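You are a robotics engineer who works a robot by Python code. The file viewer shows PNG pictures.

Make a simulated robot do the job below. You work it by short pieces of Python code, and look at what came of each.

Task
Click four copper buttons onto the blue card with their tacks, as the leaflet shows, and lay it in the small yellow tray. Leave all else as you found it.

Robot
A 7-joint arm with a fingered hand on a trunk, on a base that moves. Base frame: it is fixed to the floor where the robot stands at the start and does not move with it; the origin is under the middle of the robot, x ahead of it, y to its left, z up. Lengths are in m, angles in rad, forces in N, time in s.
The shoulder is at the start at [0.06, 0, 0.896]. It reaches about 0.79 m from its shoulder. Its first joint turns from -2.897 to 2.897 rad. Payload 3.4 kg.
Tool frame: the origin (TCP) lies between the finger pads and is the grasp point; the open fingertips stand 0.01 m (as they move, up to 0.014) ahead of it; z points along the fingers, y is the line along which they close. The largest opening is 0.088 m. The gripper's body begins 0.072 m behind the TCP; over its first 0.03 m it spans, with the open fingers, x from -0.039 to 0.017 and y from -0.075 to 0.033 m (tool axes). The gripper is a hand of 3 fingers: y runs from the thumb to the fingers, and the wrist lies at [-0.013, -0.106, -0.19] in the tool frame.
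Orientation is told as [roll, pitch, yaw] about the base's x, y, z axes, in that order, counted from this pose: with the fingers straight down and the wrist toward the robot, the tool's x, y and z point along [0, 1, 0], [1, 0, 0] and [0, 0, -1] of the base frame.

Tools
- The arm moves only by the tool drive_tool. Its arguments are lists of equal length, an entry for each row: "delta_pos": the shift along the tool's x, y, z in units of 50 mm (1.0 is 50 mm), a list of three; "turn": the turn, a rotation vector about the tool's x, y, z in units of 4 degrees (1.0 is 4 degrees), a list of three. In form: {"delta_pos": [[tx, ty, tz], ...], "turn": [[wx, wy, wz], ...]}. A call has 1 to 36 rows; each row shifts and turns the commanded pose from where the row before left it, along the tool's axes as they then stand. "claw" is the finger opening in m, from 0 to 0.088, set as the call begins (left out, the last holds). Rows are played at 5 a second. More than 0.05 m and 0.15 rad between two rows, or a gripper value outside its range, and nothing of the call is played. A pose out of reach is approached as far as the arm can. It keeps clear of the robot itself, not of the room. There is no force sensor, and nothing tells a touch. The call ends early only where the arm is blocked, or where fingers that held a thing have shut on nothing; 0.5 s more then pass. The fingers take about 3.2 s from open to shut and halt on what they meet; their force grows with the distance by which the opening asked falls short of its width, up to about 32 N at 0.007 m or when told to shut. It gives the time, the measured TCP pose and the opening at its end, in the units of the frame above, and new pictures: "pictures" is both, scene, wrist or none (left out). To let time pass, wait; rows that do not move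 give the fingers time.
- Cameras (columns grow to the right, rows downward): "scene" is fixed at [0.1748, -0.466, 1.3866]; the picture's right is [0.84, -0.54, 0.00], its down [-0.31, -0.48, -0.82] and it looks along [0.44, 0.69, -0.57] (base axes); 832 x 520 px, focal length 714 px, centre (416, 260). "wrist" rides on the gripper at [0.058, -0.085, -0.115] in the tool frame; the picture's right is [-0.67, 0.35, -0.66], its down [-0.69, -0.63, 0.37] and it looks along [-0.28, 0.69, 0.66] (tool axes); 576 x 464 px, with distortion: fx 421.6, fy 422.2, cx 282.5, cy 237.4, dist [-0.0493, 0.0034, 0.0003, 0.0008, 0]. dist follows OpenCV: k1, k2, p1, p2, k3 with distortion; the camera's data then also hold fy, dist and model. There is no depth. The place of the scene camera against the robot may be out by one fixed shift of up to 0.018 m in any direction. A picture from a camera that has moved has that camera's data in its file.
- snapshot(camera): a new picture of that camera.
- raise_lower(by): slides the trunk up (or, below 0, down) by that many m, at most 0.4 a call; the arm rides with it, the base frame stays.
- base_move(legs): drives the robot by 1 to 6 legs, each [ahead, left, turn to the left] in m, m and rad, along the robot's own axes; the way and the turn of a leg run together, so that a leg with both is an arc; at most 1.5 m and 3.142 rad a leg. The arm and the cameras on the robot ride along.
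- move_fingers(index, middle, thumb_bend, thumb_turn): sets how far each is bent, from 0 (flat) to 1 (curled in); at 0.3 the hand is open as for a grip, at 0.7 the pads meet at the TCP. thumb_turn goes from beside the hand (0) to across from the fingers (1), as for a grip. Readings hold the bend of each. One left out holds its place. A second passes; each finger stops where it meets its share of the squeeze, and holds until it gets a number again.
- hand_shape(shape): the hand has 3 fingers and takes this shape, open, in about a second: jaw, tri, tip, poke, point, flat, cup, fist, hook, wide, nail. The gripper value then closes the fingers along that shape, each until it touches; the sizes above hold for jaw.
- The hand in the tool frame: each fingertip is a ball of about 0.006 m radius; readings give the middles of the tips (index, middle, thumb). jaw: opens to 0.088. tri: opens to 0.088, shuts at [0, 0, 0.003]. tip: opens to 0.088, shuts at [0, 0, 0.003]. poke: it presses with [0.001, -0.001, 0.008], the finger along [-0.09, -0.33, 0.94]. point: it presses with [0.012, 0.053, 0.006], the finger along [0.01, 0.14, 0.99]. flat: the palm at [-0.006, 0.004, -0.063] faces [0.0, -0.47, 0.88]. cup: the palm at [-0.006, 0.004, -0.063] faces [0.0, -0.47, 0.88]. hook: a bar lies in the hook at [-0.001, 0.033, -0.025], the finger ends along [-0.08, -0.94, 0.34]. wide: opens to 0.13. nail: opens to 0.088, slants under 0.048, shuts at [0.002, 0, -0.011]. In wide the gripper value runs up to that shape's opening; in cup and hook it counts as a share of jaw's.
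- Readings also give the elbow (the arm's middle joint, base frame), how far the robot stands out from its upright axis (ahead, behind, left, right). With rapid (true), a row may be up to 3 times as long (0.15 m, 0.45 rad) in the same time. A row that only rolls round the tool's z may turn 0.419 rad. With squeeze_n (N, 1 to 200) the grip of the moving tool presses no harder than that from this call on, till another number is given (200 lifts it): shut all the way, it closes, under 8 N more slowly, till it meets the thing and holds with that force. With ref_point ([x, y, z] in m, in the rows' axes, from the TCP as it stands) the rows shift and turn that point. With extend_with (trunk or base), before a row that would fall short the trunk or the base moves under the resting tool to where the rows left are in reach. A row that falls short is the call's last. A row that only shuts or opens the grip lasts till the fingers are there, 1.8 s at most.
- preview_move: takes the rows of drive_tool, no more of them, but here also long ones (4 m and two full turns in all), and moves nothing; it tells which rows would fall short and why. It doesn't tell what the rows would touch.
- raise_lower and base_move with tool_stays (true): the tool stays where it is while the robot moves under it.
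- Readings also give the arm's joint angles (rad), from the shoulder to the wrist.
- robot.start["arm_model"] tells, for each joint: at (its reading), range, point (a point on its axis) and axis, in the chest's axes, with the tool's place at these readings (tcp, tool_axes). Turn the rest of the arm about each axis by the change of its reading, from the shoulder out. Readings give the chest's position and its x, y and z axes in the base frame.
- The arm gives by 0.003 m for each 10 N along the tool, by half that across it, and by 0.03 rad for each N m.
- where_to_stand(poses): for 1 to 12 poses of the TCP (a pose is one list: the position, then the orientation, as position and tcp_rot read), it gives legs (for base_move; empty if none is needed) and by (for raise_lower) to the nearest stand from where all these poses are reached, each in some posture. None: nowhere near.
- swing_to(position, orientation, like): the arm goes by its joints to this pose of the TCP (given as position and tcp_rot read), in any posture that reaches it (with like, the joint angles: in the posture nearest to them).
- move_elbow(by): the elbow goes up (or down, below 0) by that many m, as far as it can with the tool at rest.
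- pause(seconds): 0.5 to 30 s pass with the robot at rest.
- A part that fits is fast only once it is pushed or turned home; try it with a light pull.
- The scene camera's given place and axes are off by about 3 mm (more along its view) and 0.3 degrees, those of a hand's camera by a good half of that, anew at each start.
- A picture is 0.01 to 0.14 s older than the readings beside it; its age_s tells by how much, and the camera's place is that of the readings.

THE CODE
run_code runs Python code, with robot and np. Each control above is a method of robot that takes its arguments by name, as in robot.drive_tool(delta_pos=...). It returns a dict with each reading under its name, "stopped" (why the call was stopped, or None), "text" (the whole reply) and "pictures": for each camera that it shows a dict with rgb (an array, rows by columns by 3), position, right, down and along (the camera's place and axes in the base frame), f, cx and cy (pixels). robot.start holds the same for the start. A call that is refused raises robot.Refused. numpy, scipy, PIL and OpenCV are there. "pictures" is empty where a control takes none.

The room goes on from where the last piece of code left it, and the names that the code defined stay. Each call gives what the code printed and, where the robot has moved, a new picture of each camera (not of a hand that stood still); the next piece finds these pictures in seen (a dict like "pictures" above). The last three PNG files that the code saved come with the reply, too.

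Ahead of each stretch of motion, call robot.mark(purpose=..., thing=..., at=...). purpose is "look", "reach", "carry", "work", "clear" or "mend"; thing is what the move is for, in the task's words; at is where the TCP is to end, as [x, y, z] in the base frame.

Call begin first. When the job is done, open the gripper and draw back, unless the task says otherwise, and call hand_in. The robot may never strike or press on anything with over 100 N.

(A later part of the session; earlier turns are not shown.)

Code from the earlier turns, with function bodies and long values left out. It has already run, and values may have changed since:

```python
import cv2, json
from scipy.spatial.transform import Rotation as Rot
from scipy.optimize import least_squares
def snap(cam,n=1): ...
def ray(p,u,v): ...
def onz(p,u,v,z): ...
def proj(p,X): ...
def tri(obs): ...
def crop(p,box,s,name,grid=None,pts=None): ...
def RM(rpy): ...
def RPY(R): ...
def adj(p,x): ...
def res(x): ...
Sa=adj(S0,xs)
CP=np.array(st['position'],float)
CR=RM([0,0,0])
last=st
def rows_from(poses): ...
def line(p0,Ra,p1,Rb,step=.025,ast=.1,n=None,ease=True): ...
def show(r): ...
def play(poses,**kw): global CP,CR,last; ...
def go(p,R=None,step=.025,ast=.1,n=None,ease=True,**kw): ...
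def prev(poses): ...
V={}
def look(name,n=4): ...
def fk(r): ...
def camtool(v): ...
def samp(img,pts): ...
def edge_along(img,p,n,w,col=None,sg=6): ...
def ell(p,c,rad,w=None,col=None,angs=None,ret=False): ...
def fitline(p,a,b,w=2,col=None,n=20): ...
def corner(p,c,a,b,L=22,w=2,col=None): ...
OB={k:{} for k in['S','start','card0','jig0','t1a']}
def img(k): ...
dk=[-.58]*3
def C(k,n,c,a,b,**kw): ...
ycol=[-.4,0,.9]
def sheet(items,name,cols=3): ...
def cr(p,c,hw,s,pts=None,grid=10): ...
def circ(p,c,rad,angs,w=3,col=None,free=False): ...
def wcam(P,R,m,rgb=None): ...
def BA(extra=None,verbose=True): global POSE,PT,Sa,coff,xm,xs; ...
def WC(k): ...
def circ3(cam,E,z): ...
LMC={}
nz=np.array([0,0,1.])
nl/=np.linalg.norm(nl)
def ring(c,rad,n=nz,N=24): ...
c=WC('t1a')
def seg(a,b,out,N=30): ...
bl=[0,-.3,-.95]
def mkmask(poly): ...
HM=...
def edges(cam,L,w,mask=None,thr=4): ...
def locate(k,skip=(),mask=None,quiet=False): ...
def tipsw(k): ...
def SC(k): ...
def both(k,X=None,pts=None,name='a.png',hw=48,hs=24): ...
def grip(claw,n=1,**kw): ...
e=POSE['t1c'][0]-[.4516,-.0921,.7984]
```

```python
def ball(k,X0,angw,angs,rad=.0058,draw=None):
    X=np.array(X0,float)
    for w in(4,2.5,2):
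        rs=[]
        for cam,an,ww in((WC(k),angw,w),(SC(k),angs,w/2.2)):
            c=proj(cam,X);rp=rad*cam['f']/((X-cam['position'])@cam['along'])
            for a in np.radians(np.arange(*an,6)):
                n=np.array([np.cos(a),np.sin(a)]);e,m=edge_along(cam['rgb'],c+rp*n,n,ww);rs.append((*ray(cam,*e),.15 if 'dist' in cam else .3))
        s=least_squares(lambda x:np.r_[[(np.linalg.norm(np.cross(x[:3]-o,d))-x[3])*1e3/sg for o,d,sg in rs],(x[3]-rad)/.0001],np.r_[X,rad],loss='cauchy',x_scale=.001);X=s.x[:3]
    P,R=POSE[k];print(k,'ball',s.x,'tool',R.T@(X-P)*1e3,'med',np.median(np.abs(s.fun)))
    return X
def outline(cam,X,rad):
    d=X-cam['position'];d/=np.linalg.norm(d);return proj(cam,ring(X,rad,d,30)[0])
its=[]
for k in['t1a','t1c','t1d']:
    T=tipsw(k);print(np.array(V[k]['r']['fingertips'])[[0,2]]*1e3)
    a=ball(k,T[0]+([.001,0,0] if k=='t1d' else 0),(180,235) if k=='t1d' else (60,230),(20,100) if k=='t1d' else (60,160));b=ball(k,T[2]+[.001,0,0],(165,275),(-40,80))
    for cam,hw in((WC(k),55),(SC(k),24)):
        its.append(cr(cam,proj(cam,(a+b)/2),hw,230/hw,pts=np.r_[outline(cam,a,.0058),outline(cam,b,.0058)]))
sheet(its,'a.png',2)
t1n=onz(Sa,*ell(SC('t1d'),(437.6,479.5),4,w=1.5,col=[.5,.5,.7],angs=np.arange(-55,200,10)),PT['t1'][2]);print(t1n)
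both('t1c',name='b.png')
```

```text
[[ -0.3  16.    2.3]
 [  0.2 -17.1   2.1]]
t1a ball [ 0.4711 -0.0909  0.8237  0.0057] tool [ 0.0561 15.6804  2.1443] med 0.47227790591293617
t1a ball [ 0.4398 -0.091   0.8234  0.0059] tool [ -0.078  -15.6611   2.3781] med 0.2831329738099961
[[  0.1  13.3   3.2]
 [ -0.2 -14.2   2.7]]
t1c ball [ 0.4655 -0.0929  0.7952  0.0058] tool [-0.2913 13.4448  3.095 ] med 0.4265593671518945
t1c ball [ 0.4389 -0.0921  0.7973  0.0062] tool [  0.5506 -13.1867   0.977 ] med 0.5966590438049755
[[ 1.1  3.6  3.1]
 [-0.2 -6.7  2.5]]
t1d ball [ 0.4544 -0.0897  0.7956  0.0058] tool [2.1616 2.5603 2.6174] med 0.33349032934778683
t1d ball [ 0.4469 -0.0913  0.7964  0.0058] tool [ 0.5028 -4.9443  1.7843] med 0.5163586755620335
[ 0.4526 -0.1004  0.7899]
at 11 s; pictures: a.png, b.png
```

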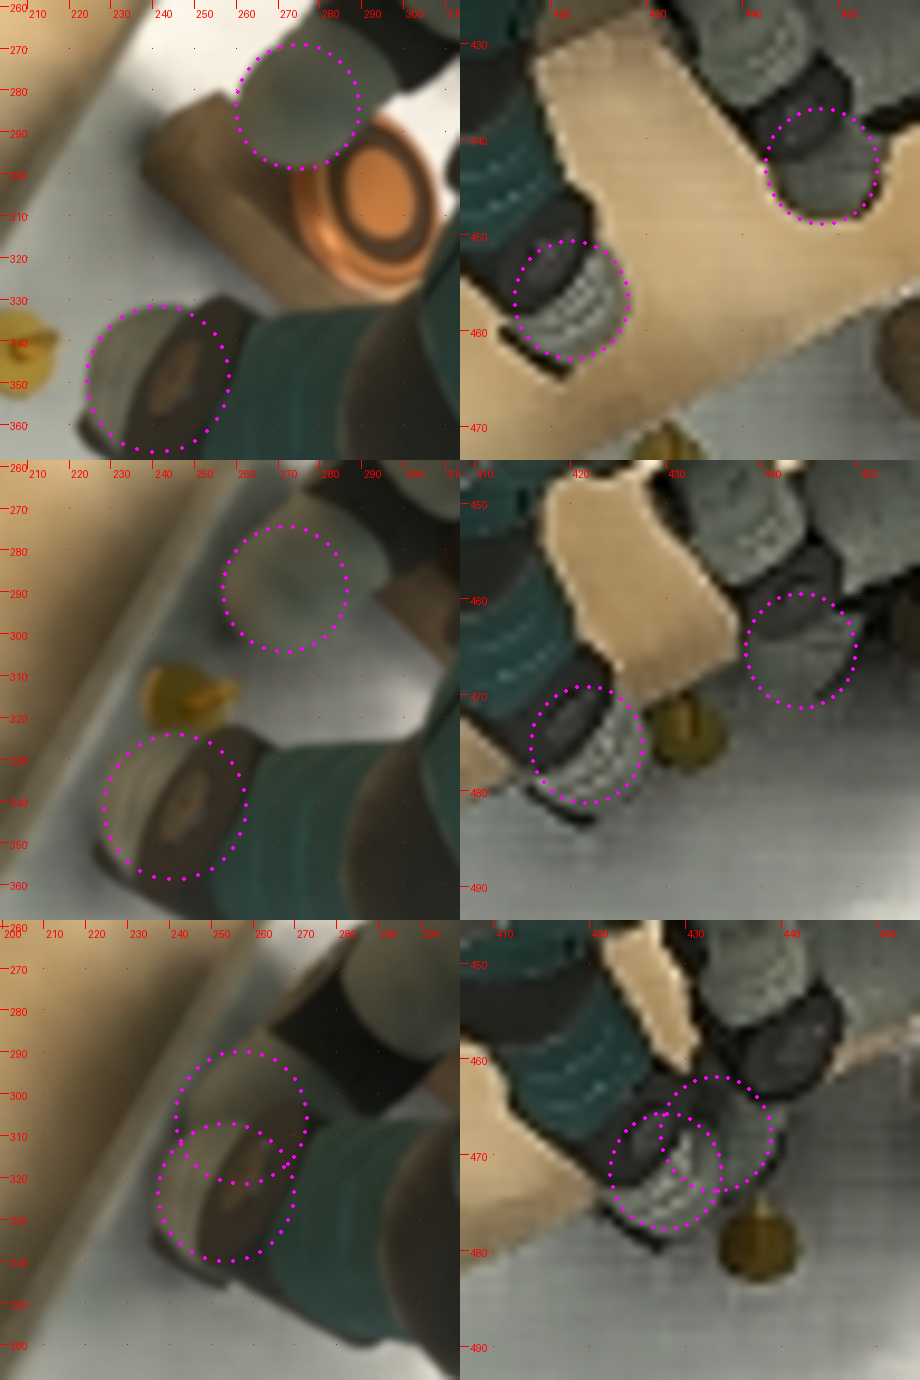

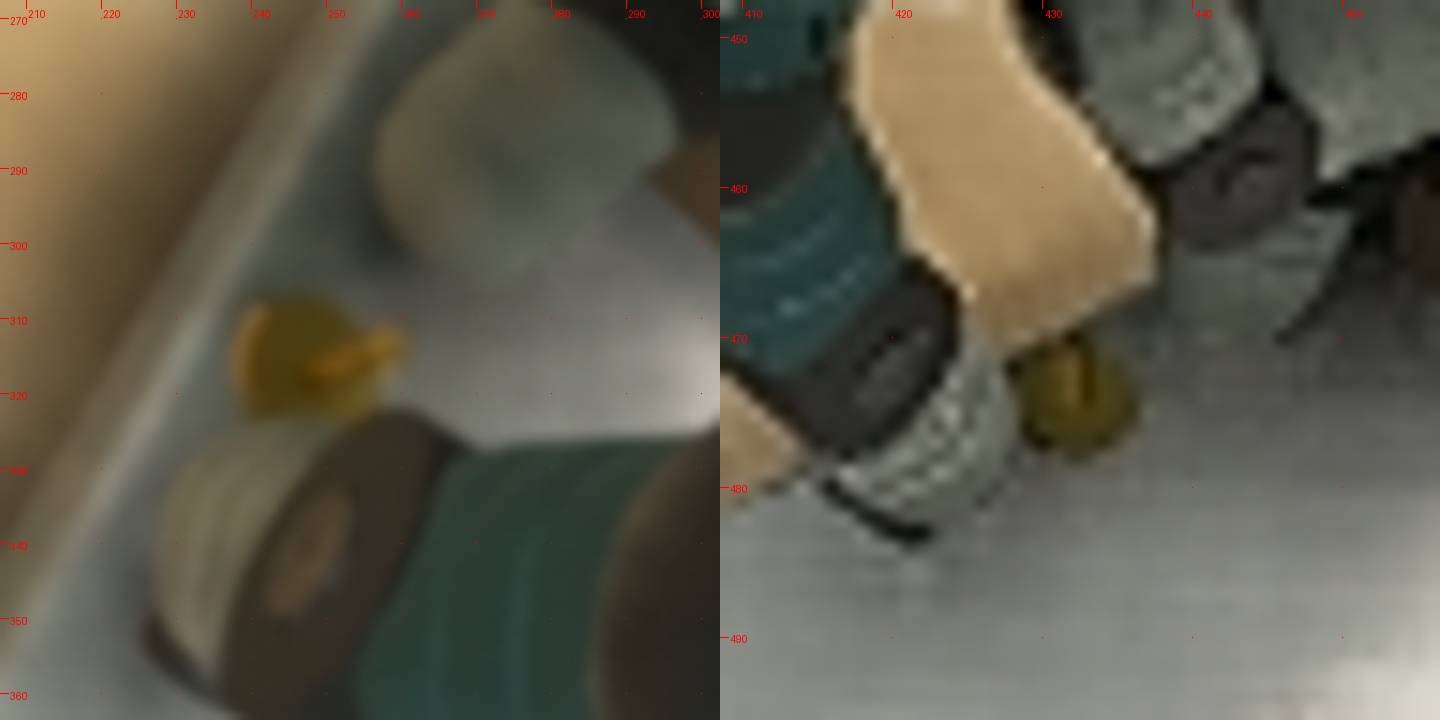

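```python
for k,uw,us in[('t1a',(222,360.5),(420.7,464.7)),('t1c',(225,352),(422.7,483.2)),('t1d',(235.7,335),(427.3,480))]:
    P,R=POSE[k];print(k,P)
    for dz in(.006,.007,.008,.009,.010):
        print(' ',dz,(onz(WC(k),*uw,P[2]-dz)-P)[:2]*1e3,(onz(Sa,*us,P[2]-dz)-P)[:2]*1e3)
for k,us in[('t1c',(445.5,470.3)),('t1d',(433.8,475))]:
    P,R=POSE[k]
    for dz in(.006,.007,.008,.009,.010): print(k,dz,(onz(Sa,*us,P[2]-dz)-P)[:2]*1e3)
def gam(cam,g=.6):
    q=dict(cam);q['rgb']=(255*(cam['rgb']/255.)**g).astype(np.uint8);return q
V['t1d']['s']=snap('scene',16);V['t1d']['w']=snap('wrist',16)
sheet([cr(gam(SC('t1d')),(433,462),30,12),cr(gam(WC('t1d')),(275,315),60,6),cr(gam(SC('t1c')),(433,462),30,12),cr(gam(SC('card0')),(345,268),30,12)],'a.png',2)
print(last['text'])
```

```text
t1a [ 0.4555 -0.091   0.8258]
  0.006 [-21.662    2.6566] [-20.4344  -4.8626]
  0.007 [-21.1282   2.2056] [-19.9819  -4.1901]
  0.008 [-20.5945   1.7545] [-19.5294  -3.5177]
  0.009 [-20.0608   1.3035] [-19.077   -2.8452]
  0.01 [-19.5271   0.8525] [-18.6245  -2.1727]
t1c [ 0.4521 -0.0926  0.7983]
  0.006 [-18.5199   3.1821] [-15.4833  -4.7681]
  0.007 [-17.9616   2.734 ] [-15.0493  -4.1297]
  0.008 [-17.4033   2.2859] [-14.6152  -3.4913]
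  0.009 [-16.8449   1.8379] [-14.1812  -2.8529]
  0.01 [-16.2866   1.3898] [-13.7471  -2.2145]
t1d [ 0.4518 -0.0918  0.7982]
  0.006 [-10.7334   2.6636] [-9.2053 -4.7863]
  0.007 [-10.1107   2.2119] [-8.7611 -4.1467]
  0.008 [-9.488   1.7603] [-8.3169 -3.5071]
  0.009 [-8.8653  1.3086] [-7.8727 -2.8675]
  0.01 [-8.2426  0.857 ] [-7.4285 -2.2279]
t1c 0.006 [12.5907 -4.1977]
t1c 0.007 [13.0724 -3.5584]
t1c 0.008 [13.5541 -2.919 ]
t1c 0.009 [14.0358 -2.2797]
t1c 0.01 [14.5175 -1.6403]
t1d 0.006 [-0.3252 -3.2831]
t1d 0.007 [ 0.1341 -2.641 ]
t1d 0.008 [ 0.5933 -1.9988]
t1d 0.009 [ 1.0526 -1.3567]
t1d 0.01 [ 1.5119 -0.7146]
time_s: 10.6
position: [0.452, -0.0923, 0.7982]
tcp_rot: [-0.003, -0.001, 0.0]
opening: 0.0002
shape: tip
bend: [0.7, 0.95, 0.71, 1.0]
fingertips: [[0.0011, 0.0036, 0.0031], [-0.007, -0.003, -0.0422], [-0.0002, -0.0067, 0.0025]]
joint angles: [-0.115, 0.03, -0.469, 2.218, 0.686, 0.354, -0.935]
elbow: [0.1016, -0.0121, 1.1559]
joints allow a turn about the tool's z of: [0.0, -3.316]
trunk travel left (down, up): [-0.369, 0.221]
robot x, y, heading: [0.0022, -0.0025, 0.001]
stands out: [0.487, 0.245, 0.24, 0.236]
chest position: [0.0002, 0.0005, 0.895]
chest axes: [[1.0, 0.0, 0.0006], [0.0, 1.0, -0.0004], [-0.0006, 0.0004, 1.0]]
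at 11 s; pictures: a.png
```

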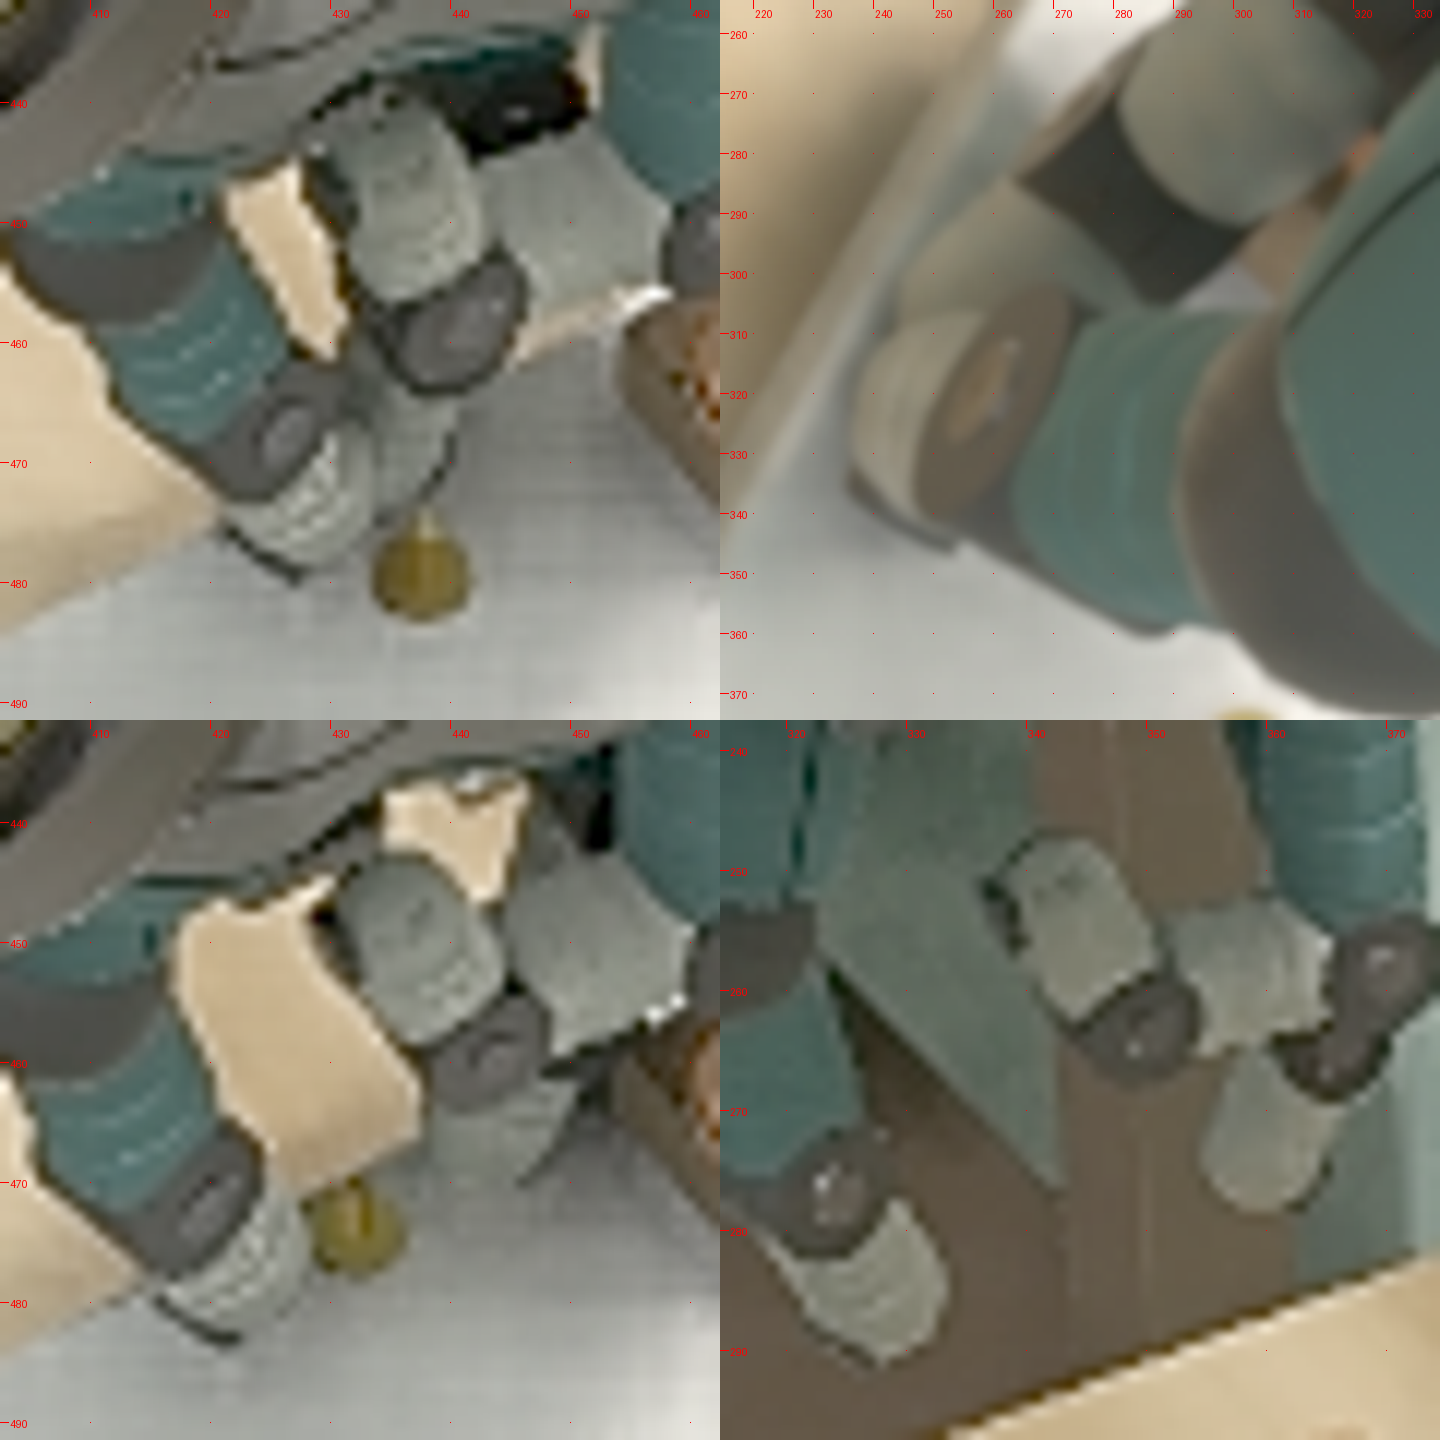

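```python
def onplane(cam,u,v,k,tx):
    P,R=POSE[k];o,d=ray(cam,u,v);o=R.T@(o-P);d=R.T@d;return (o+d*(tx-o[0])/d[0])*1e3
print('card0 tip',onplane(Sa,359.8,273.5,'card0',0),'DIP',onplane(Sa,365.3,265.7,'card0',-.0045),'PIP',onplane(Sa,370,257.5,'card0',-.003))
print('t1d wrist DIP',onplane(WC('t1d'),284,285,'t1d',.002),'PIP',onplane(WC('t1d'),321,247,'t1d',.004))
print('t1c wrist DIP',onplane(WC('t1c'),295,266,'t1c',.0015))
print('mid PIP',onplane(Sa,440.5,459,'t1d',-.015),onplane(Sa,440.5,459,'t1d',-.02))
c=WC('t1d');e,E=ell(c,(441,393),18,w=6,col=[0,.3,.95],ret=True);print([circ3(c,E,z) for z in(.8066,)])
print('rail',tri([(WC('jig0'),307.5,427),(Sa,453.8,459.3)]),tri([(WC('jig0'),312.5,411.5),(Sa,461.5,454.5)]),tri([(WC('jig0'),297,427.5),(Sa,453.8,463.5)]))
for yaw in(-.6,-1.05,-1.57,.6,1.57):
    for p in[(0.453,-0.1,0.80),(0.509,0.0,0.815),(0.45,-0.19,0.80)]:
        print(yaw,p,end=' ');dp,tr=rows_from([(CP+[0,0,.03],CR),(np.array(p),RM([0,0,yaw]))]);print(robot.preview_move(delta_pos=dp,turn=tr)['text'].split('fingertips')[0].strip())
crop(V['t1c']['w'],(220,180,380,380),6,'a.png',grid=10)
```

```text
card0 tip [ 0.     20.9279  2.1219] DIP [-4.5    26.3103 -9.6658] PIP [ -3.      33.8107 -17.52  ]
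t1d wrist DIP [ 2.      8.7481 -9.0718] PIP [  4.      19.0466 -25.472 ]
t1c wrist DIP [ 1.5    19.2636 -9.3486]
mid PIP [-15.      -1.2265 -30.9537] [-20.      -4.8885 -38.4813]
[(array([ 0.4815, -0.1909,  0.0129]), np.float64(2.919218544490041))]
rail (array([ 0.4772, -0.0938,  0.7983]), [0.0003953264369766781, 0.00039532643697662035]) (array([ 0.4867, -0.0936,  0.7987]), [5.329883671812781e-05, 5.329883671832801e-05]) (array([ 0.4776, -0.0933,  0.7906]), [3.995161124926965e-06, 3.995161125057847e-06])
-0.6 (0.453, -0.1, 0.8) every row is in reach
-0.6 (0.509, 0.0, 0.815) every row is in reach
-0.6 (0.45, -0.19, 0.8) every row is in reach
-1.05 (0.453, -0.1, 0.8) every row is in reach
-1.05 (0.509, 0.0, 0.815) every row is in reach
-1.05 (0.45, -0.19, 0.8) every row is in reach
-1.57 (0.453, -0.1, 0.8) every row is in reach
-1.57 (0.509, 0.0, 0.815) every row is in reach
-1.57 (0.45, -0.19, 0.8) every row is in reach
0.6 (0.453, -0.1, 0.8) every row is in reach
0.6 (0.509, 0.0, 0.815) every row is in reach
0.6 (0.45, -0.19, 0.8) every row is in reach
1.57 (0.453, -0.1, 0.8) every row is in reach
1.57 (0.509, 0.0, 0.815) every row is in reach
1.57 (0.45, -0.19, 0.8) every row is in reach
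at 11 s; pictures: scene, wrist, a.png
```

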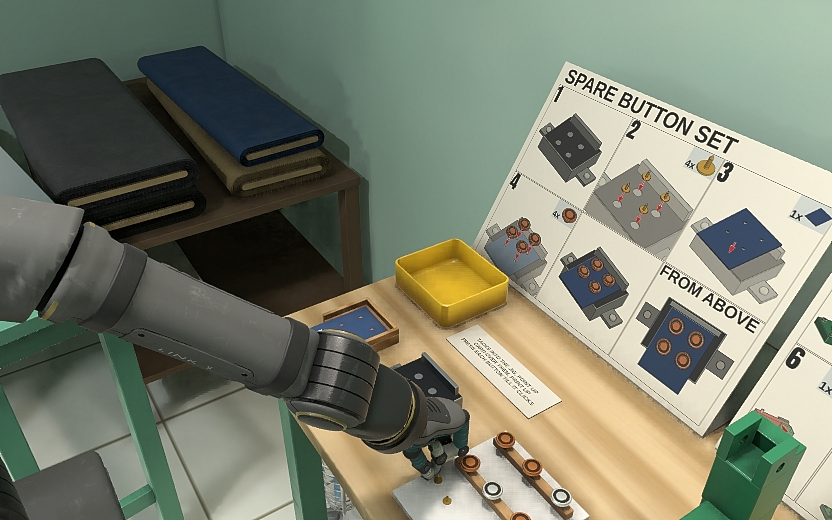

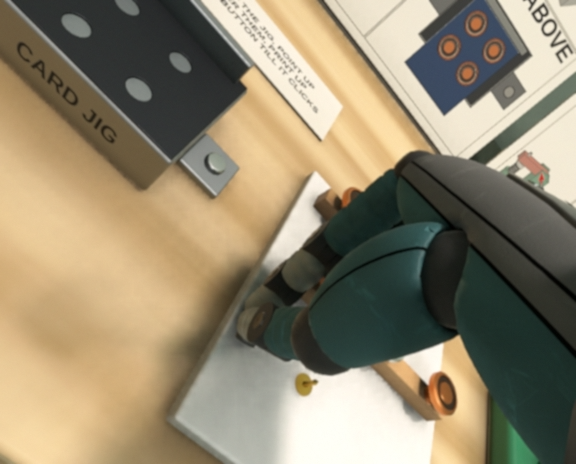

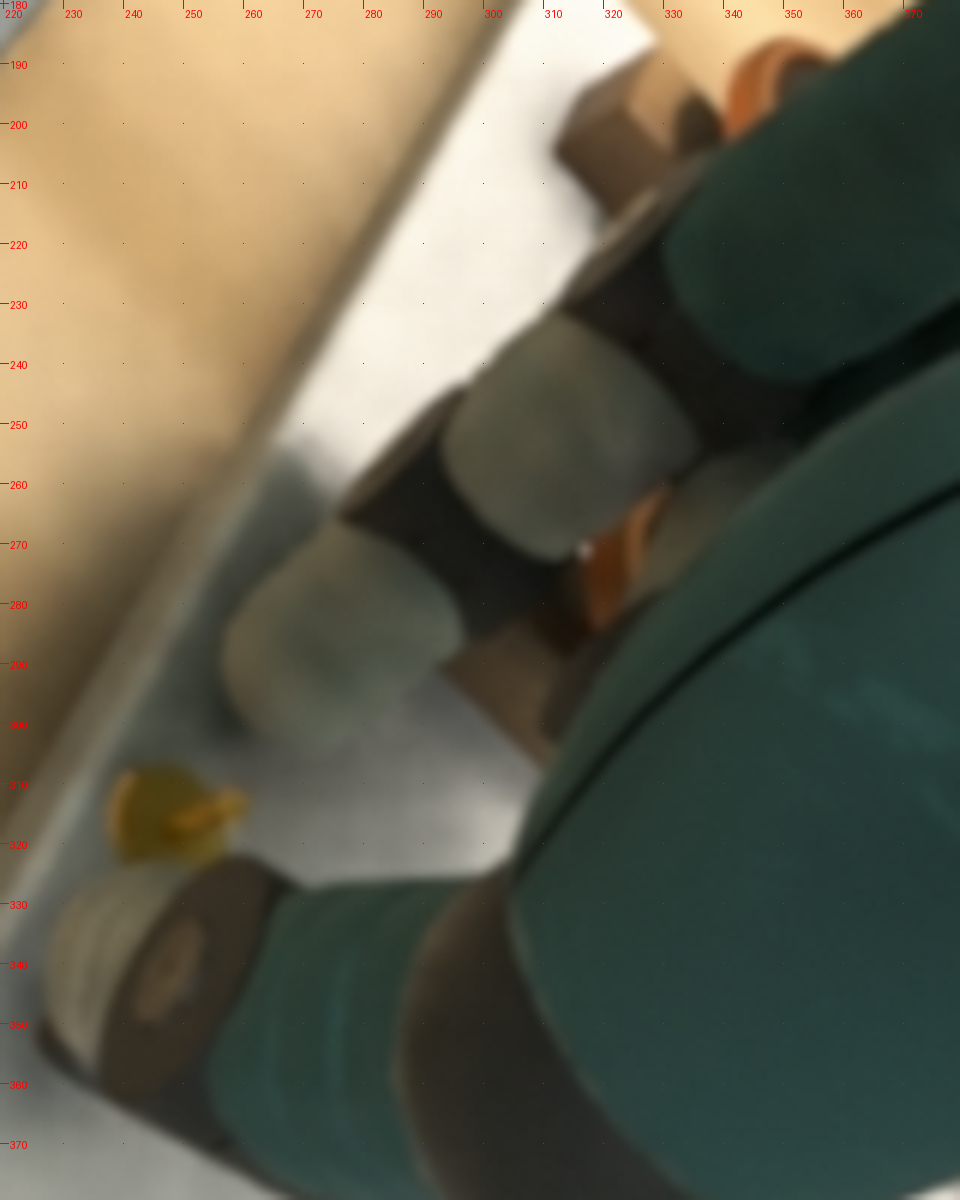

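```python
def spline(way,n=None,step=.025,ast=.1):
    # way: list of (pos,R); a rounded path from the commanded pose
    from scipy.interpolate import PchipInterpolator
    Ps=np.array([CP]+[w[0] for w in way],float);Rs=[CR]+[w[1] for w in way]
    rv=np.array([Rot.from_matrix(R@CR.T).as_rotvec() for R in Rs])
    d=[max(np.linalg.norm(Ps[i+1]-Ps[i])/step,np.linalg.norm(rv[i+1]-rv[i])/ast,way[i][2] if len(way[i])>2 else .5) for i in range(len(way))]
    T=np.r_[0,np.cumsum(d)];f=PchipInterpolator(T,np.c_[Ps,rv])
    n=n or int(np.ceil(T[-1]*1.15))
    while True:
        t=np.arange(0,n+1)/n;t=np.clip(.55*t+.45*(3*t*t-2*t**3),0,1);Y=f(t*T[-1])
        if np.linalg.norm(np.diff(Y[:,:3],axis=0),axis=1).max()<.048 and np.linalg.norm(np.diff(Y[:,3:],axis=0),axis=1).max()<.145: break
        n+=1
    return [(y[:3],Rot.from_rotvec(y[3:]).as_matrix()@CR) for y in Y[1:]]
RT=RM([0,0,-1.1])
del LMC['t1']
robot.mark(purpose='mend',thing='first tack',at=[0.4526,-0.1004,0.799])
tgt=np.array([.4526,-.1004,.812])+[.0007,.0027,0]
r=play(spline([(CP+[0,0,.014],CR,2),(tgt+[0,0,.004],RM([0,0,-.9])),(tgt,RT)]),claw=0.015)
look('t1e');locate('t1e');print(tipsw('t1e'))
both('t1e',pts=np.r_[tipsw('t1e'),[t1n]])
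crop(V['t1e']['w'],(0,0,576,464),2.4,'b.png',grid=20)
```

```text
t 14.1 pos [0.4533, -0.1005, 0.8134] rot [0.003, -0.003, -1.098] open 0.0149 stop None 
  cmd [ 0.4533 -0.0977  0.812 ] [ 0.   0.  -1.1] tips [[0.0001, 0.0136, 0.0038], [-0.0071, -0.0027, -0.0398], [0.0001, -0.0145, 0.0015]] bend [0.63, 0.93, 0.63, 1.0] 
  q [-0.11, 0.096, -0.15, 2.084, -0.81, 0.789, 1.6]
t1e P [ 0.4529 -0.0992  0.8125] rpy [ 0.0029 -0.0025 -1.0983] -cmd [-0.4252 -1.4895  0.4868] -read [-0.4252  1.3105 -0.9132] sd [0.08 0.21 0.22] n 121 med 0.22056164558136596 ['b1', 'b2', 'b3', 'la', 'ld', 's1', 's2']
[[ 0.4592 -0.1113  0.8087]
 [ 0.4452 -0.1     0.8523]
 [ 0.4464 -0.0862  0.811 ]]
at 14 s; pictures: scene, wrist, a.png, b.png
```

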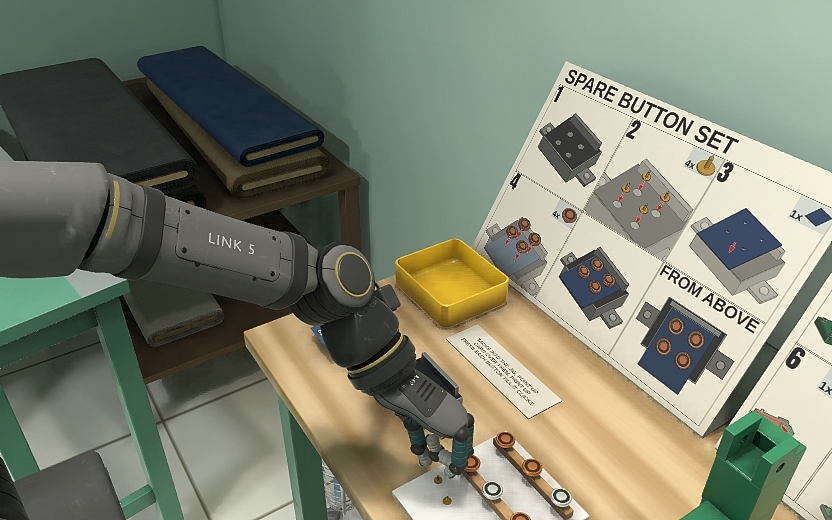

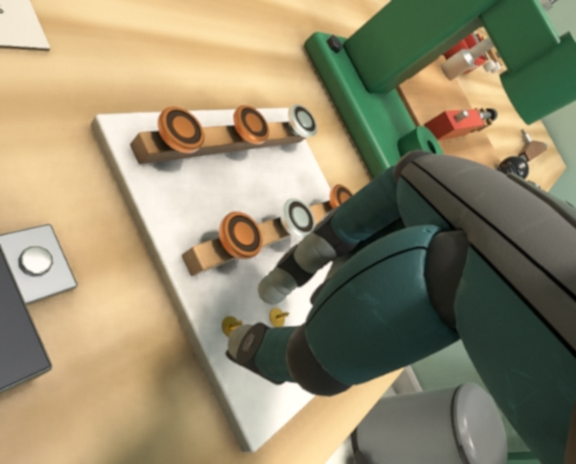

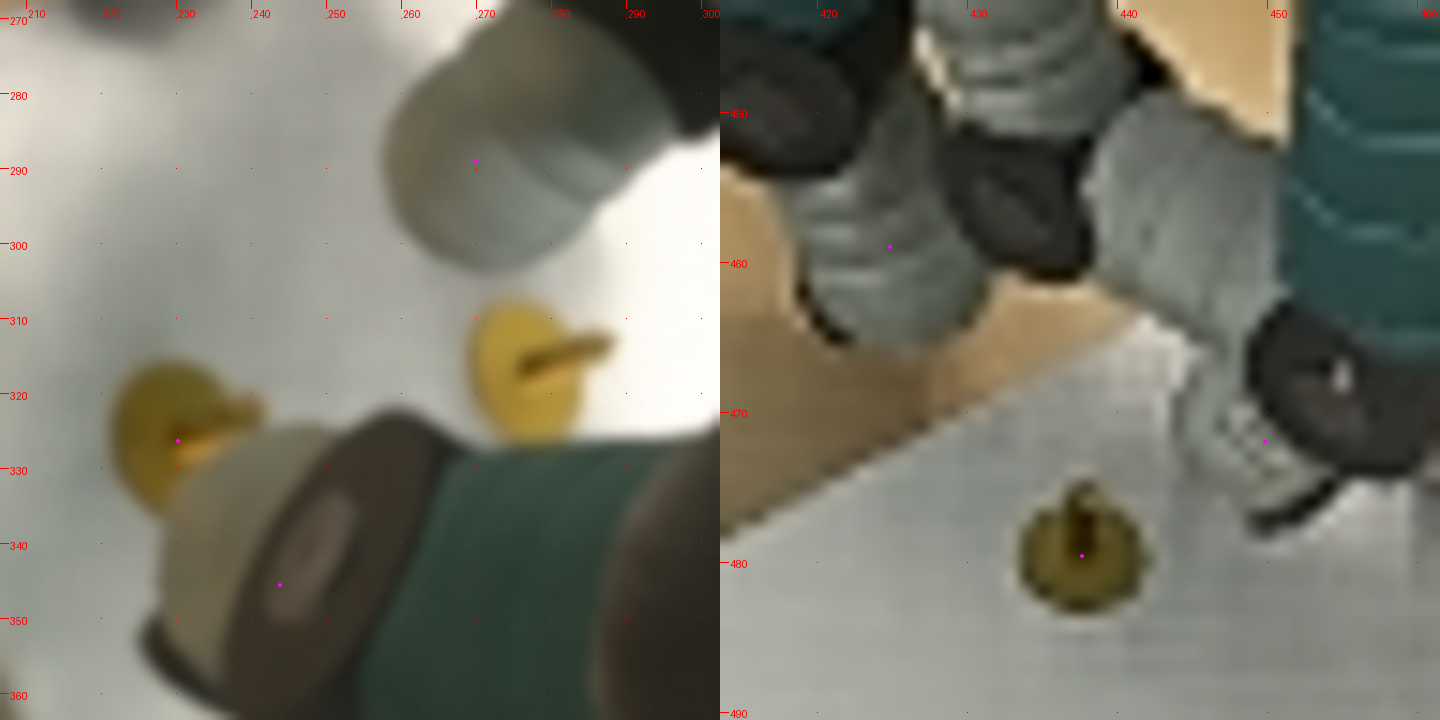

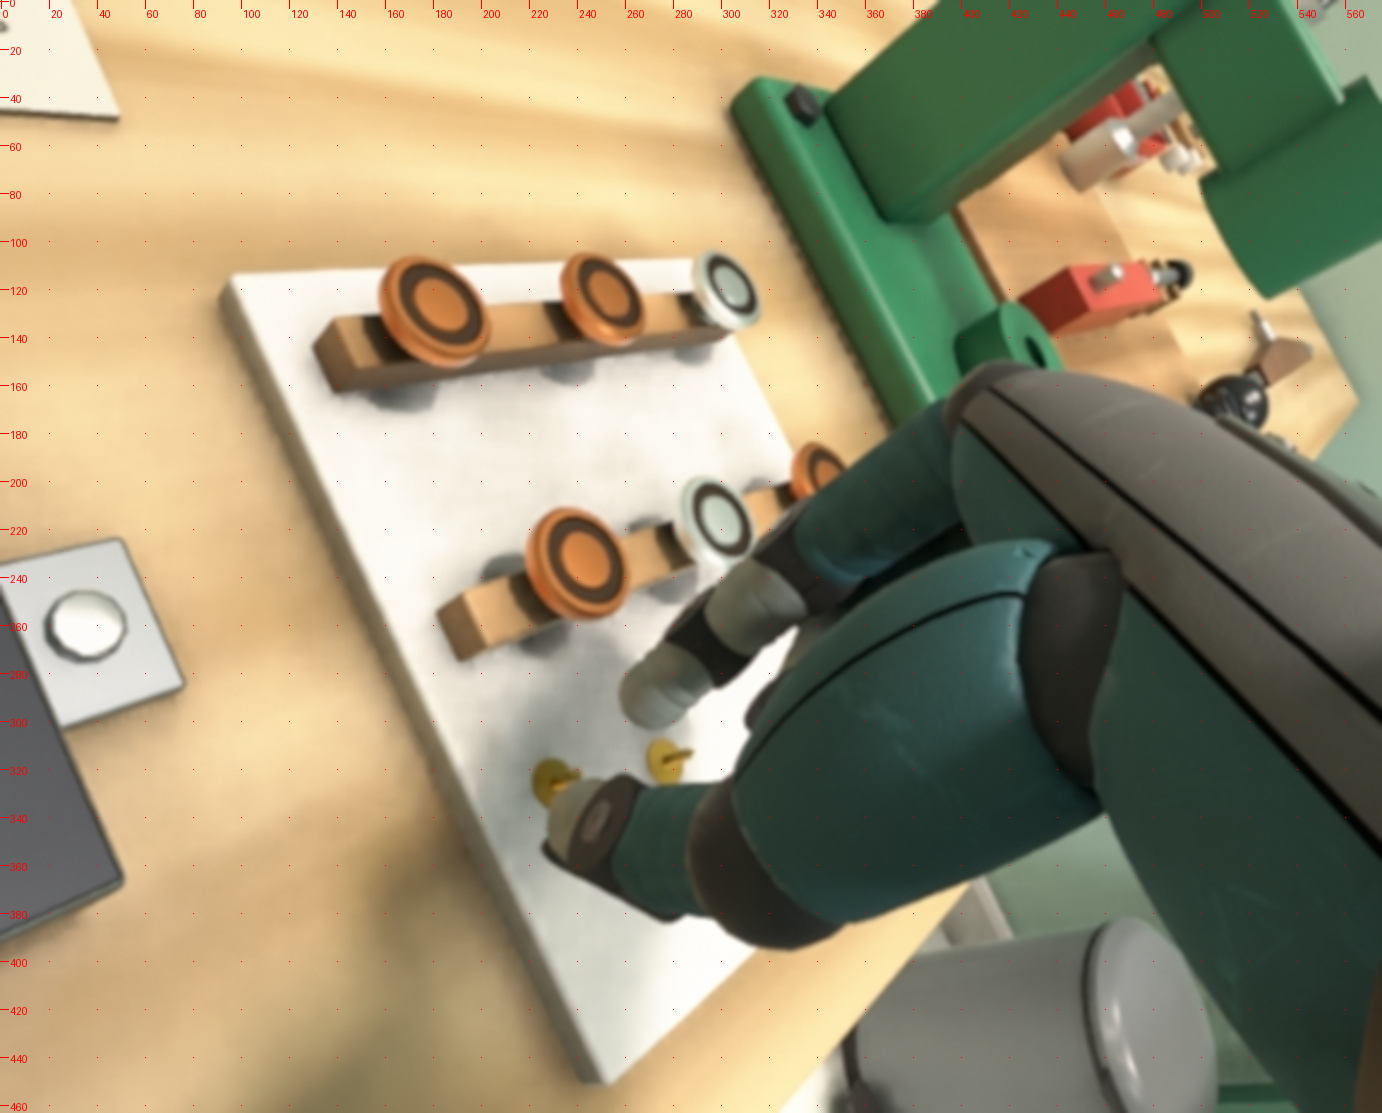

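```python
OB['t1e']={};OB['t1c']={}
def autopt(k,n,rad3,col=dk,nrm=nz,X=None):
    cam=WC(k) if k!='S' else Sa;X=PT[n] if X is None else X
    for w in(3,2):
        E=np.array([e[2] for e in edges(cam,{n:(*ring(X,rad3,nrm,40),col)},w)])
    OB[k][n]=np.array(cv2.fitEllipse(E.astype(np.float32))[0])
for n in['b1','b2','b3','s1','s2']: autopt('t1e',n,.0049)
autopt('t1a','b4',.0049);autopt('t1c','b4',.0049);autopt('jig0','s2',.0049)
for n in['j1','j3','j4']: autopt('t1c',n,.0047)
for n in['f1','f2','f3','f4']: autopt('t1c',n,.0043,nrm=nl)
C('t1e','l4',(49.5,48.5),(28,0),(0,44.5),col=None)
C('t1e','m2',(97,114),(160,112),(254,448),w=1.5);C('t1e','m1',(254.5,450),(97,114),(313,397),w=1.5)
C('t1a','m2',(280,197),(301,220),(132,434),w=1.5)
C('t1e','g1',(50.5,223),(0,234),(77,285));C('t1e','g2',(77,285),(50.5,223),(26,302))
C('t1a','g1',(204,199),(173,168),(179,227),w=1.5);C('t1a','g2',(179,226.5),(204,199),(147,195),w=1.5)
OB['t1e']['t1n']=ell(WC('t1e'),(230,326),9.7,w=3,col=ycol,angs=np.arange(100,315,8));OB['S']['t1n']=ell(SC('t1e'),(437.6,479.5),4,w=1.5,col=[.5,.5,.7],angs=np.arange(-55,235,10))
OB['t1e']['t1n']=proj(WC('t1e'),np.r_[circ3(WC('t1e'),ell(WC('t1e'),(230,326),9.7,w=3,col=ycol,angs=np.arange(100,315,8),ret=True)[1],.7899)[0][:2],.7899])
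OB['t1e']['t2']=ell(WC('t1e'),(276.3,317),8.3,w=3,col=ycol,angs=np.r_[0:60:10,120:320:10])
BA()
```

```text
S {} rms 0.06887405925819032
start {} rms 0.03161241070664623
  tipw 0 [0.0042 0.1857]
  tips 0 [0.3178 0.0158]
  tipw 1 [-0.8189 -1.2752]
  tips 1 [-0.321  -0.1774]
  tips 2 [ 0.0713 -0.3983]
card0 {} rms 0.036481139214988495
  tipw 0 [-0.6979 -0.6118]
  tips 0 [0.4985 0.6013]
  tipw 2 [ 0.8052 -0.8754]
  tips 2 [ 0.484  -0.0097]
jig0 {} rms 0.048669626435935566
  tips 0 [0.4625 0.565 ]
  tips 2 [ 0.3642 -0.4547]
t1a {'g1': [-1.8, -0.1]} rms 0.31189672976046695
  tipw 0 [ 1.335  -1.1764]
  tips 0 [0.2434 0.1394]
  tipw 2 [-2.5001  1.719 ]
  tips 2 [-0.7945 -0.7553]
t1e {} rms 0.16423075217924302
t1c {} rms 0.03588154020318431
scene [ 0.0062 -0.0085 -0.0049 -0.0008 -0.0033 -0.0049] mount [-0.0003 -0.0017 -0.0005  0.0007 -0.0003 -0.0001] coff [-0.0004 -0.0025  0.0005]
start [0.4949 0.2609 0.9664] [-0.0031 -0.0006 -0.0009] -read [-0.0005 -0.0013 -0.    ] -cmd [-0.0005 -0.0013 -0.    ]
card0 [0.4756 0.1273 0.8911] [-0.0023 -0.0036  0.0005] -read [0.0006 0.0006 0.001 ] -cmd [ 0.0006 -0.0027  0.0011]
jig0 [ 0.4672 -0.0081  0.8606] [-0.0016 -0.0012  0.0006] -read [-0.0004 -0.0006  0.0008] -cmd [-0.0008 -0.0031  0.0006]
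t1a [ 0.4558 -0.0913  0.8258] [-0.0007 -0.0019  0.0012] -read [ 0.0012 -0.0005  0.0004] -cmd [-0.0012 -0.0023 -0.0002]
t1e [ 0.4531 -0.0995  0.8127] [ 0.0031 -0.0032 -1.0989] -read [-0.0002  0.001  -0.0007] -cmd [-0.0002 -0.0018  0.0007]
t1c [ 0.4525 -0.0929  0.7983] [-0.0026 -0.0007 -0.0002] -read [-0.0008 -0.0006  0.0001] -cmd [-0.0001 -0.0037  0.0004]
b1 [ 0.4836 -0.1123  0.8087]
b2 [ 0.5322 -0.1077  0.8088]
b3 [ 0.532  -0.1496  0.8087]
b4 [ 0.4817 -0.191   0.8091]
c1 [0.4453 0.172  0.7971]
c2 [0.5252 0.1722 0.7979]
c3 [0.5252 0.1122 0.7979]
c4 [0.4451 0.1122 0.7983]
d1 [0.8249 0.1599 0.9592]
d2 [0.8332 0.1482 0.9738]
d3 [0.8294 0.1229 0.967 ]
f1 [ 0.7671 -0.1164  0.8586]
f2 [ 0.7671 -0.1438  0.8586]
f3 [ 0.7532 -0.1439  0.8348]
f4 [ 0.7533 -0.1164  0.8347]
g1 [ 0.5126 -0.0542  0.7846]
g2 [ 0.4898 -0.054   0.7844]
h1 [0.481  0.1561 0.7979]
h2 [0.5089 0.156  0.7979]
h3 [0.509  0.1282 0.7979]
h4 [0.4811 0.1281 0.7979]
j1 [0.481  0.0212 0.8039]
j2 [0.509  0.0213 0.8039]
j3 [ 0.509  -0.0067  0.8039]
j4 [ 0.4811 -0.0067  0.8039]
l1 [0.587  0.0773 0.7834]
l2 [0.6371 0.0774 0.7834]
l3 [ 0.6373 -0.0826  0.7834]
l4 [ 0.5871 -0.0828  0.7834]
m1 [ 0.4073 -0.0861  0.7889]
m2 [ 0.5515 -0.0857  0.7895]
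p1 [ 0.4515 -0.0924  0.7979]
p2 [ 0.4459 -0.126   0.7978]
s1 [ 0.4821 -0.1496  0.8086]
s2 [ 0.532  -0.1915  0.8087]
t1 [ 0.4516 -0.0925  0.79  ]
t1n [ 0.4524 -0.1009  0.79  ]
t2 [ 0.4459 -0.126   0.79  ]
at 14 s; pictures: none, as the robot has not moved
```

```python
def buildLM():
    for n in['j1','j2','j3','j4']: LMC[n]=(*ring(PT[n],.0047),dk)
    for n in['b1','b2','b3','b4','s1','s2']: LMC[n]=(*ring(PT[n],.0049),dk)
    for n in['f1','f2','f3','f4']: LMC[n]=(*ring(PT[n],.0043,nl),dk)
    LMC['t2']=(*ring(PT['t2'],.0044),ycol)
    LMC['la']=(*seg(PT['l1'],PT['l4'],[-1,0,0]),bl);LMC['lb']=(*seg(PT['l2'],PT['l3'],[1,0,0]),bl);LMC['lc']=(*seg(PT['l1'],PT['l2'],[0,1,0],15),bl);LMC['ld']=(*seg(PT['l3'],PT['l4'],[0,-1,0],15),bl)
buildLM()
def learn(name,k,a,b,out,col,N=30,w=3,mask=None):
    a=np.array(a,float);b=np.array(b,float);cam=WC(k)
    for ww in(w,1.5):
        E=edges(cam,{name:(*seg(a,b,out,80),col)},ww,HM if mask is None else mask)
        X=np.array([onz(cam,*e[2],e[1][2]) for e in E]);d=(b-a);L=np.linalg.norm(d);d/=L;t=(X-a)@d/L;o=np.array(out,float);off=(X-a-np.outer(t,b-a))@o
        s=least_squares(lambda x:np.r_[(x[0]*(1-t)+x[1]*t-off)*1e3,(x[0]-x[1])*3e2],[0,0],loss='cauchy',f_scale=.15);a=a+o*s.x[0];b=b+o*s.x[1]
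    LMC[name]=(*seg(a,b,out,N),col);print(name,a,b,len(E),np.median(np.abs(s.fun)))
zm=.7889
learn('mfar','t1e',(.5518,-.086,zm),(.5518,-.21,zm),[1,0,0],bl)
learn('mleft','t1e',(.4073,-.086,zm),(.5518,-.086,zm),[0,1,0],dk)
learn('mnear','t1c',(.4073,-.086,zm),(.4073,-.21,zm),[-1,0,0],dk)
learn('mnear','t1e',(.4073,-.086,zm),(.4073,-.21,zm),[-1,0,0],bl)
learn('mright','t1e',(.4073,-.2135,zm),(.5518,-.2135,zm),[0,-1,0],bl)
learn('mright','t1c',(.4073,-.2135,zm),(.5518,-.2135,zm),[0,-1,0],bl)
T1=PT['t1n'].copy()
def corr(k,target): return CP+np.array(target)-POSE[k][0]
locate('t1e')
tg=np.r_[T1[:2],.7993]-RT@[.0003,0,0]
r=go(corr('t1e',tg),step=.006)
look('t1f');locate('t1f');print(tipsw('t1f'),'tack in tool',POSE['t1f'][1].T@(T1-POSE['t1f'][0])*1e3)
both('t1f',pts=np.r_[tipsw('t1f'),[T1]])
```

```text
mfar [ 0.552  -0.086   0.7889] [ 0.5519 -0.21    0.7889] 63 0.04906399315318713
mleft [ 0.4073 -0.0854  0.7889] [ 0.5518 -0.0857  0.7889] 78 0.03731191121783219
mnear [ 0.4073 -0.086   0.7889] [ 0.4073 -0.21    0.7889] 13 0.017771735688146217
mnear [ 0.4072 -0.086   0.7889] [ 0.4068 -0.21    0.7889] 14 0.02066681172242031
mright [ 0.4073 -0.2133  0.7889] [ 0.5518 -0.2137  0.7889] 30 0.04672527773957324
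mright [ 0.4073 -0.2139  0.7889] [ 0.5518 -0.2137  0.7889] 31 0.1028767844916858
t1e P [ 0.453  -0.0995  0.8127] rpy [ 0.0028 -0.0034 -1.0984] -cmd [-0.2668 -1.8224  0.6825] -read [-0.2668  0.9776 -0.7175] sd [0.06 0.09 0.11] n 193 med 0.1718453526051201 ['b1', 'b2', 'b3', 'la', 'ld', 'mfar', 'mleft', 'mnear', 'mright', 's1', 's2']
t 15.2 pos [0.4518, -0.1011, 0.8] rot [0.003, -0.002, -1.098] open 0.0149 stop None 
  cmd [ 0.4524 -0.0992  0.7986] [ 0.   0.  -1.1] tips [[0.0001, 0.0136, 0.0038], [-0.0071, -0.0027, -0.0398], [0.0001, -0.0145, 0.0015]] bend [0.63, 0.93, 0.63, 1.0] 
  q [-0.108, 0.119, -0.155, 2.103, -0.834, 0.756, 1.635]
t1f P [ 0.4522 -0.1015  0.8005] rpy [ 0.003  -0.0036 -1.0994] -cmd [-0.2522 -2.2955  1.8387] -read [ 0.3723 -0.3771  0.4561] sd [0.06 0.1  0.11] n 184 med 0.16133357734156298 ['b1', 'b2', 'b3', 'b4', 'la', 'ld', 'mfar', 'mleft', 'mnear', 'mright', 's1', 's2']
[[ 0.4585 -0.1136  0.7967]
 [ 0.4445 -0.1022  0.8402]
 [ 0.4457 -0.0885  0.7989]] tack in tool [ 0.4709 -0.4655 10.4494]
at 15 s; pictures: scene, wrist, a.png
```

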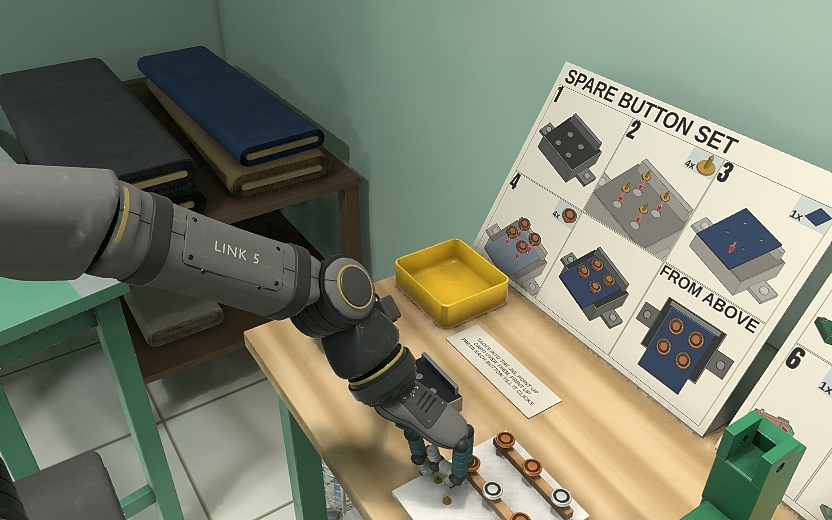

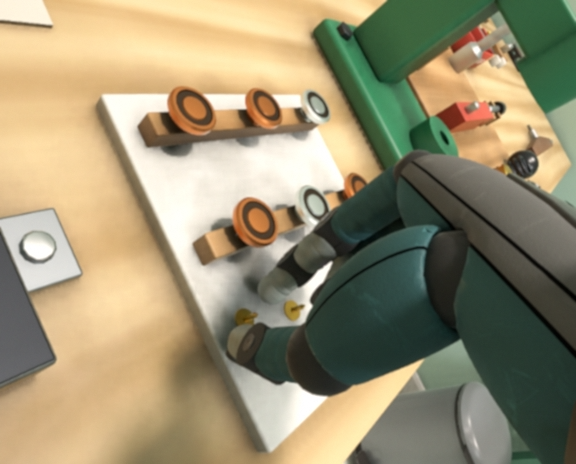

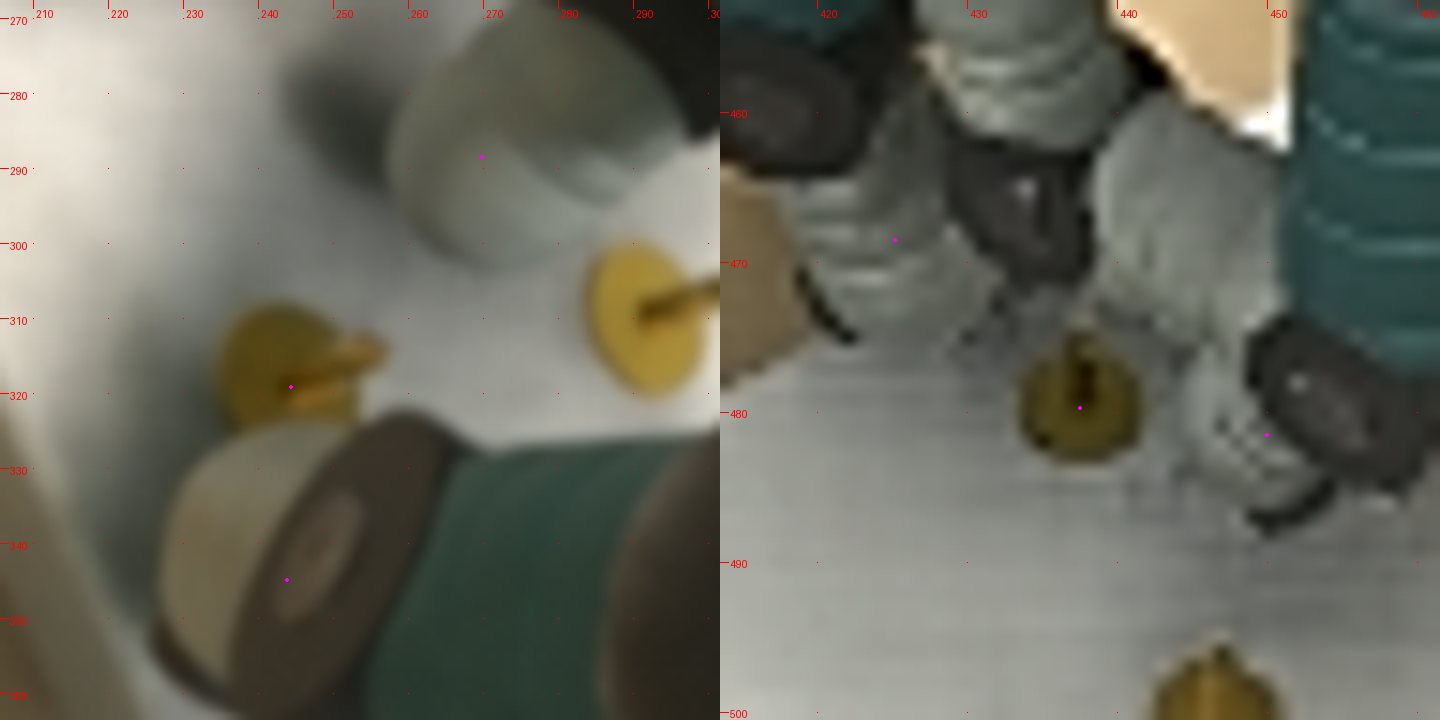

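```python
for k in['t1e','t1f']:
    T=tipsw(k);a=ball(k,T[0],(60,230),(110,200));b=ball(k,T[2],(165,275),(10,110))
r=go(CP+[0,.0002,-.0014],n=1)
look('t1g');locate('t1g');e=POSE['t1g'][1].T@(T1-POSE['t1g'][0])*1e3;print('tack in tool',e)
if abs(e[0]-.3)<.7 and 8.5<e[2]<9.7:
    r=grip(0,squeeze_n=1.5)
    look('t1h');locate('t1h')
    both('t1h',pts=np.r_[tipsw('t1h'),[T1]])
```

```text
t1e ball [ 0.4587 -0.1112  0.8103  0.0057] tool [-0.296  12.9236  2.3959] med 0.2401754270445287
t1e ball [ 0.4475 -0.0879  0.8105  0.0058] tool [  0.3233 -12.9187   2.1132] med 0.4904141231494459
t1f ball [ 0.4578 -0.1128  0.7984  0.0058] tool [-0.1314 12.6565  2.0927] med 0.36494582807900083
t1f ball [ 0.4462 -0.0897  0.7986  0.0062] tool [  0.0263 -13.1798   1.759 ] med 0.29787440560350226
t 15.6 pos [0.4536, -0.1024, 0.7974] rot [0.003, -0.003, -1.098] open 0.0149 stop None 
  cmd [ 0.4524 -0.099   0.7972] [ 0.   0.  -1.1] tips [[0.0001, 0.0136, 0.0038], [-0.0071, -0.0027, -0.0398], [0.0001, -0.0145, 0.0015]] bend [0.63, 0.93, 0.63, 1.0] 
  q [-0.11, 0.122, -0.155, 2.107, -0.84, 0.752, 1.642]
t1g P [ 0.4521 -0.1014  0.7986] rpy [ 0.0031 -0.0043 -1.0993] -cmd [-0.3322 -2.4223  1.4307] -read [-1.5077  0.996   1.2482] sd [0.06 0.1  0.11] n 181 med 0.16964710469733651 ['b1', 'b2', 'b3', 'b4', 'la', 'ld', 'mfar', 'mleft', 'mnear', 'mright', 's1', 's2']
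tack in tool [ 0.5134 -0.3631  8.6417]
t 16.9 pos [0.4534, -0.1023, 0.7972] rot [0.003, -0.003, -1.098] open 0.0001 stop None 
  cmd [ 0.4524 -0.099   0.7972] [ 0.   0.  -1.1] tips [[0.0017, 0.0044, 0.0038], [-0.0069, -0.0034, -0.0409], [0.0004, -0.0077, 0.0017]] bend [0.68, 0.94, 0.68, 1.0] 
  q [-0.11, 0.122, -0.155, 2.107, -0.84, 0.752, 1.642]
t1h P [ 0.4519 -0.1014  0.7985] rpy [ 0.0032 -0.0041 -1.0991] -cmd [-0.5079 -2.3772  1.3321] -read [-1.4834  0.9411  1.3496] sd [0.06 0.1  0.11] n 182 med 0.16569017068373956 ['b1', 'b2', 'b3', 'b4', 'la', 'ld', 'mfar', 'mleft', 'mnear', 'mright', 's1', 's2']
at 17 s; pictures: scene, wrist, a.png
```

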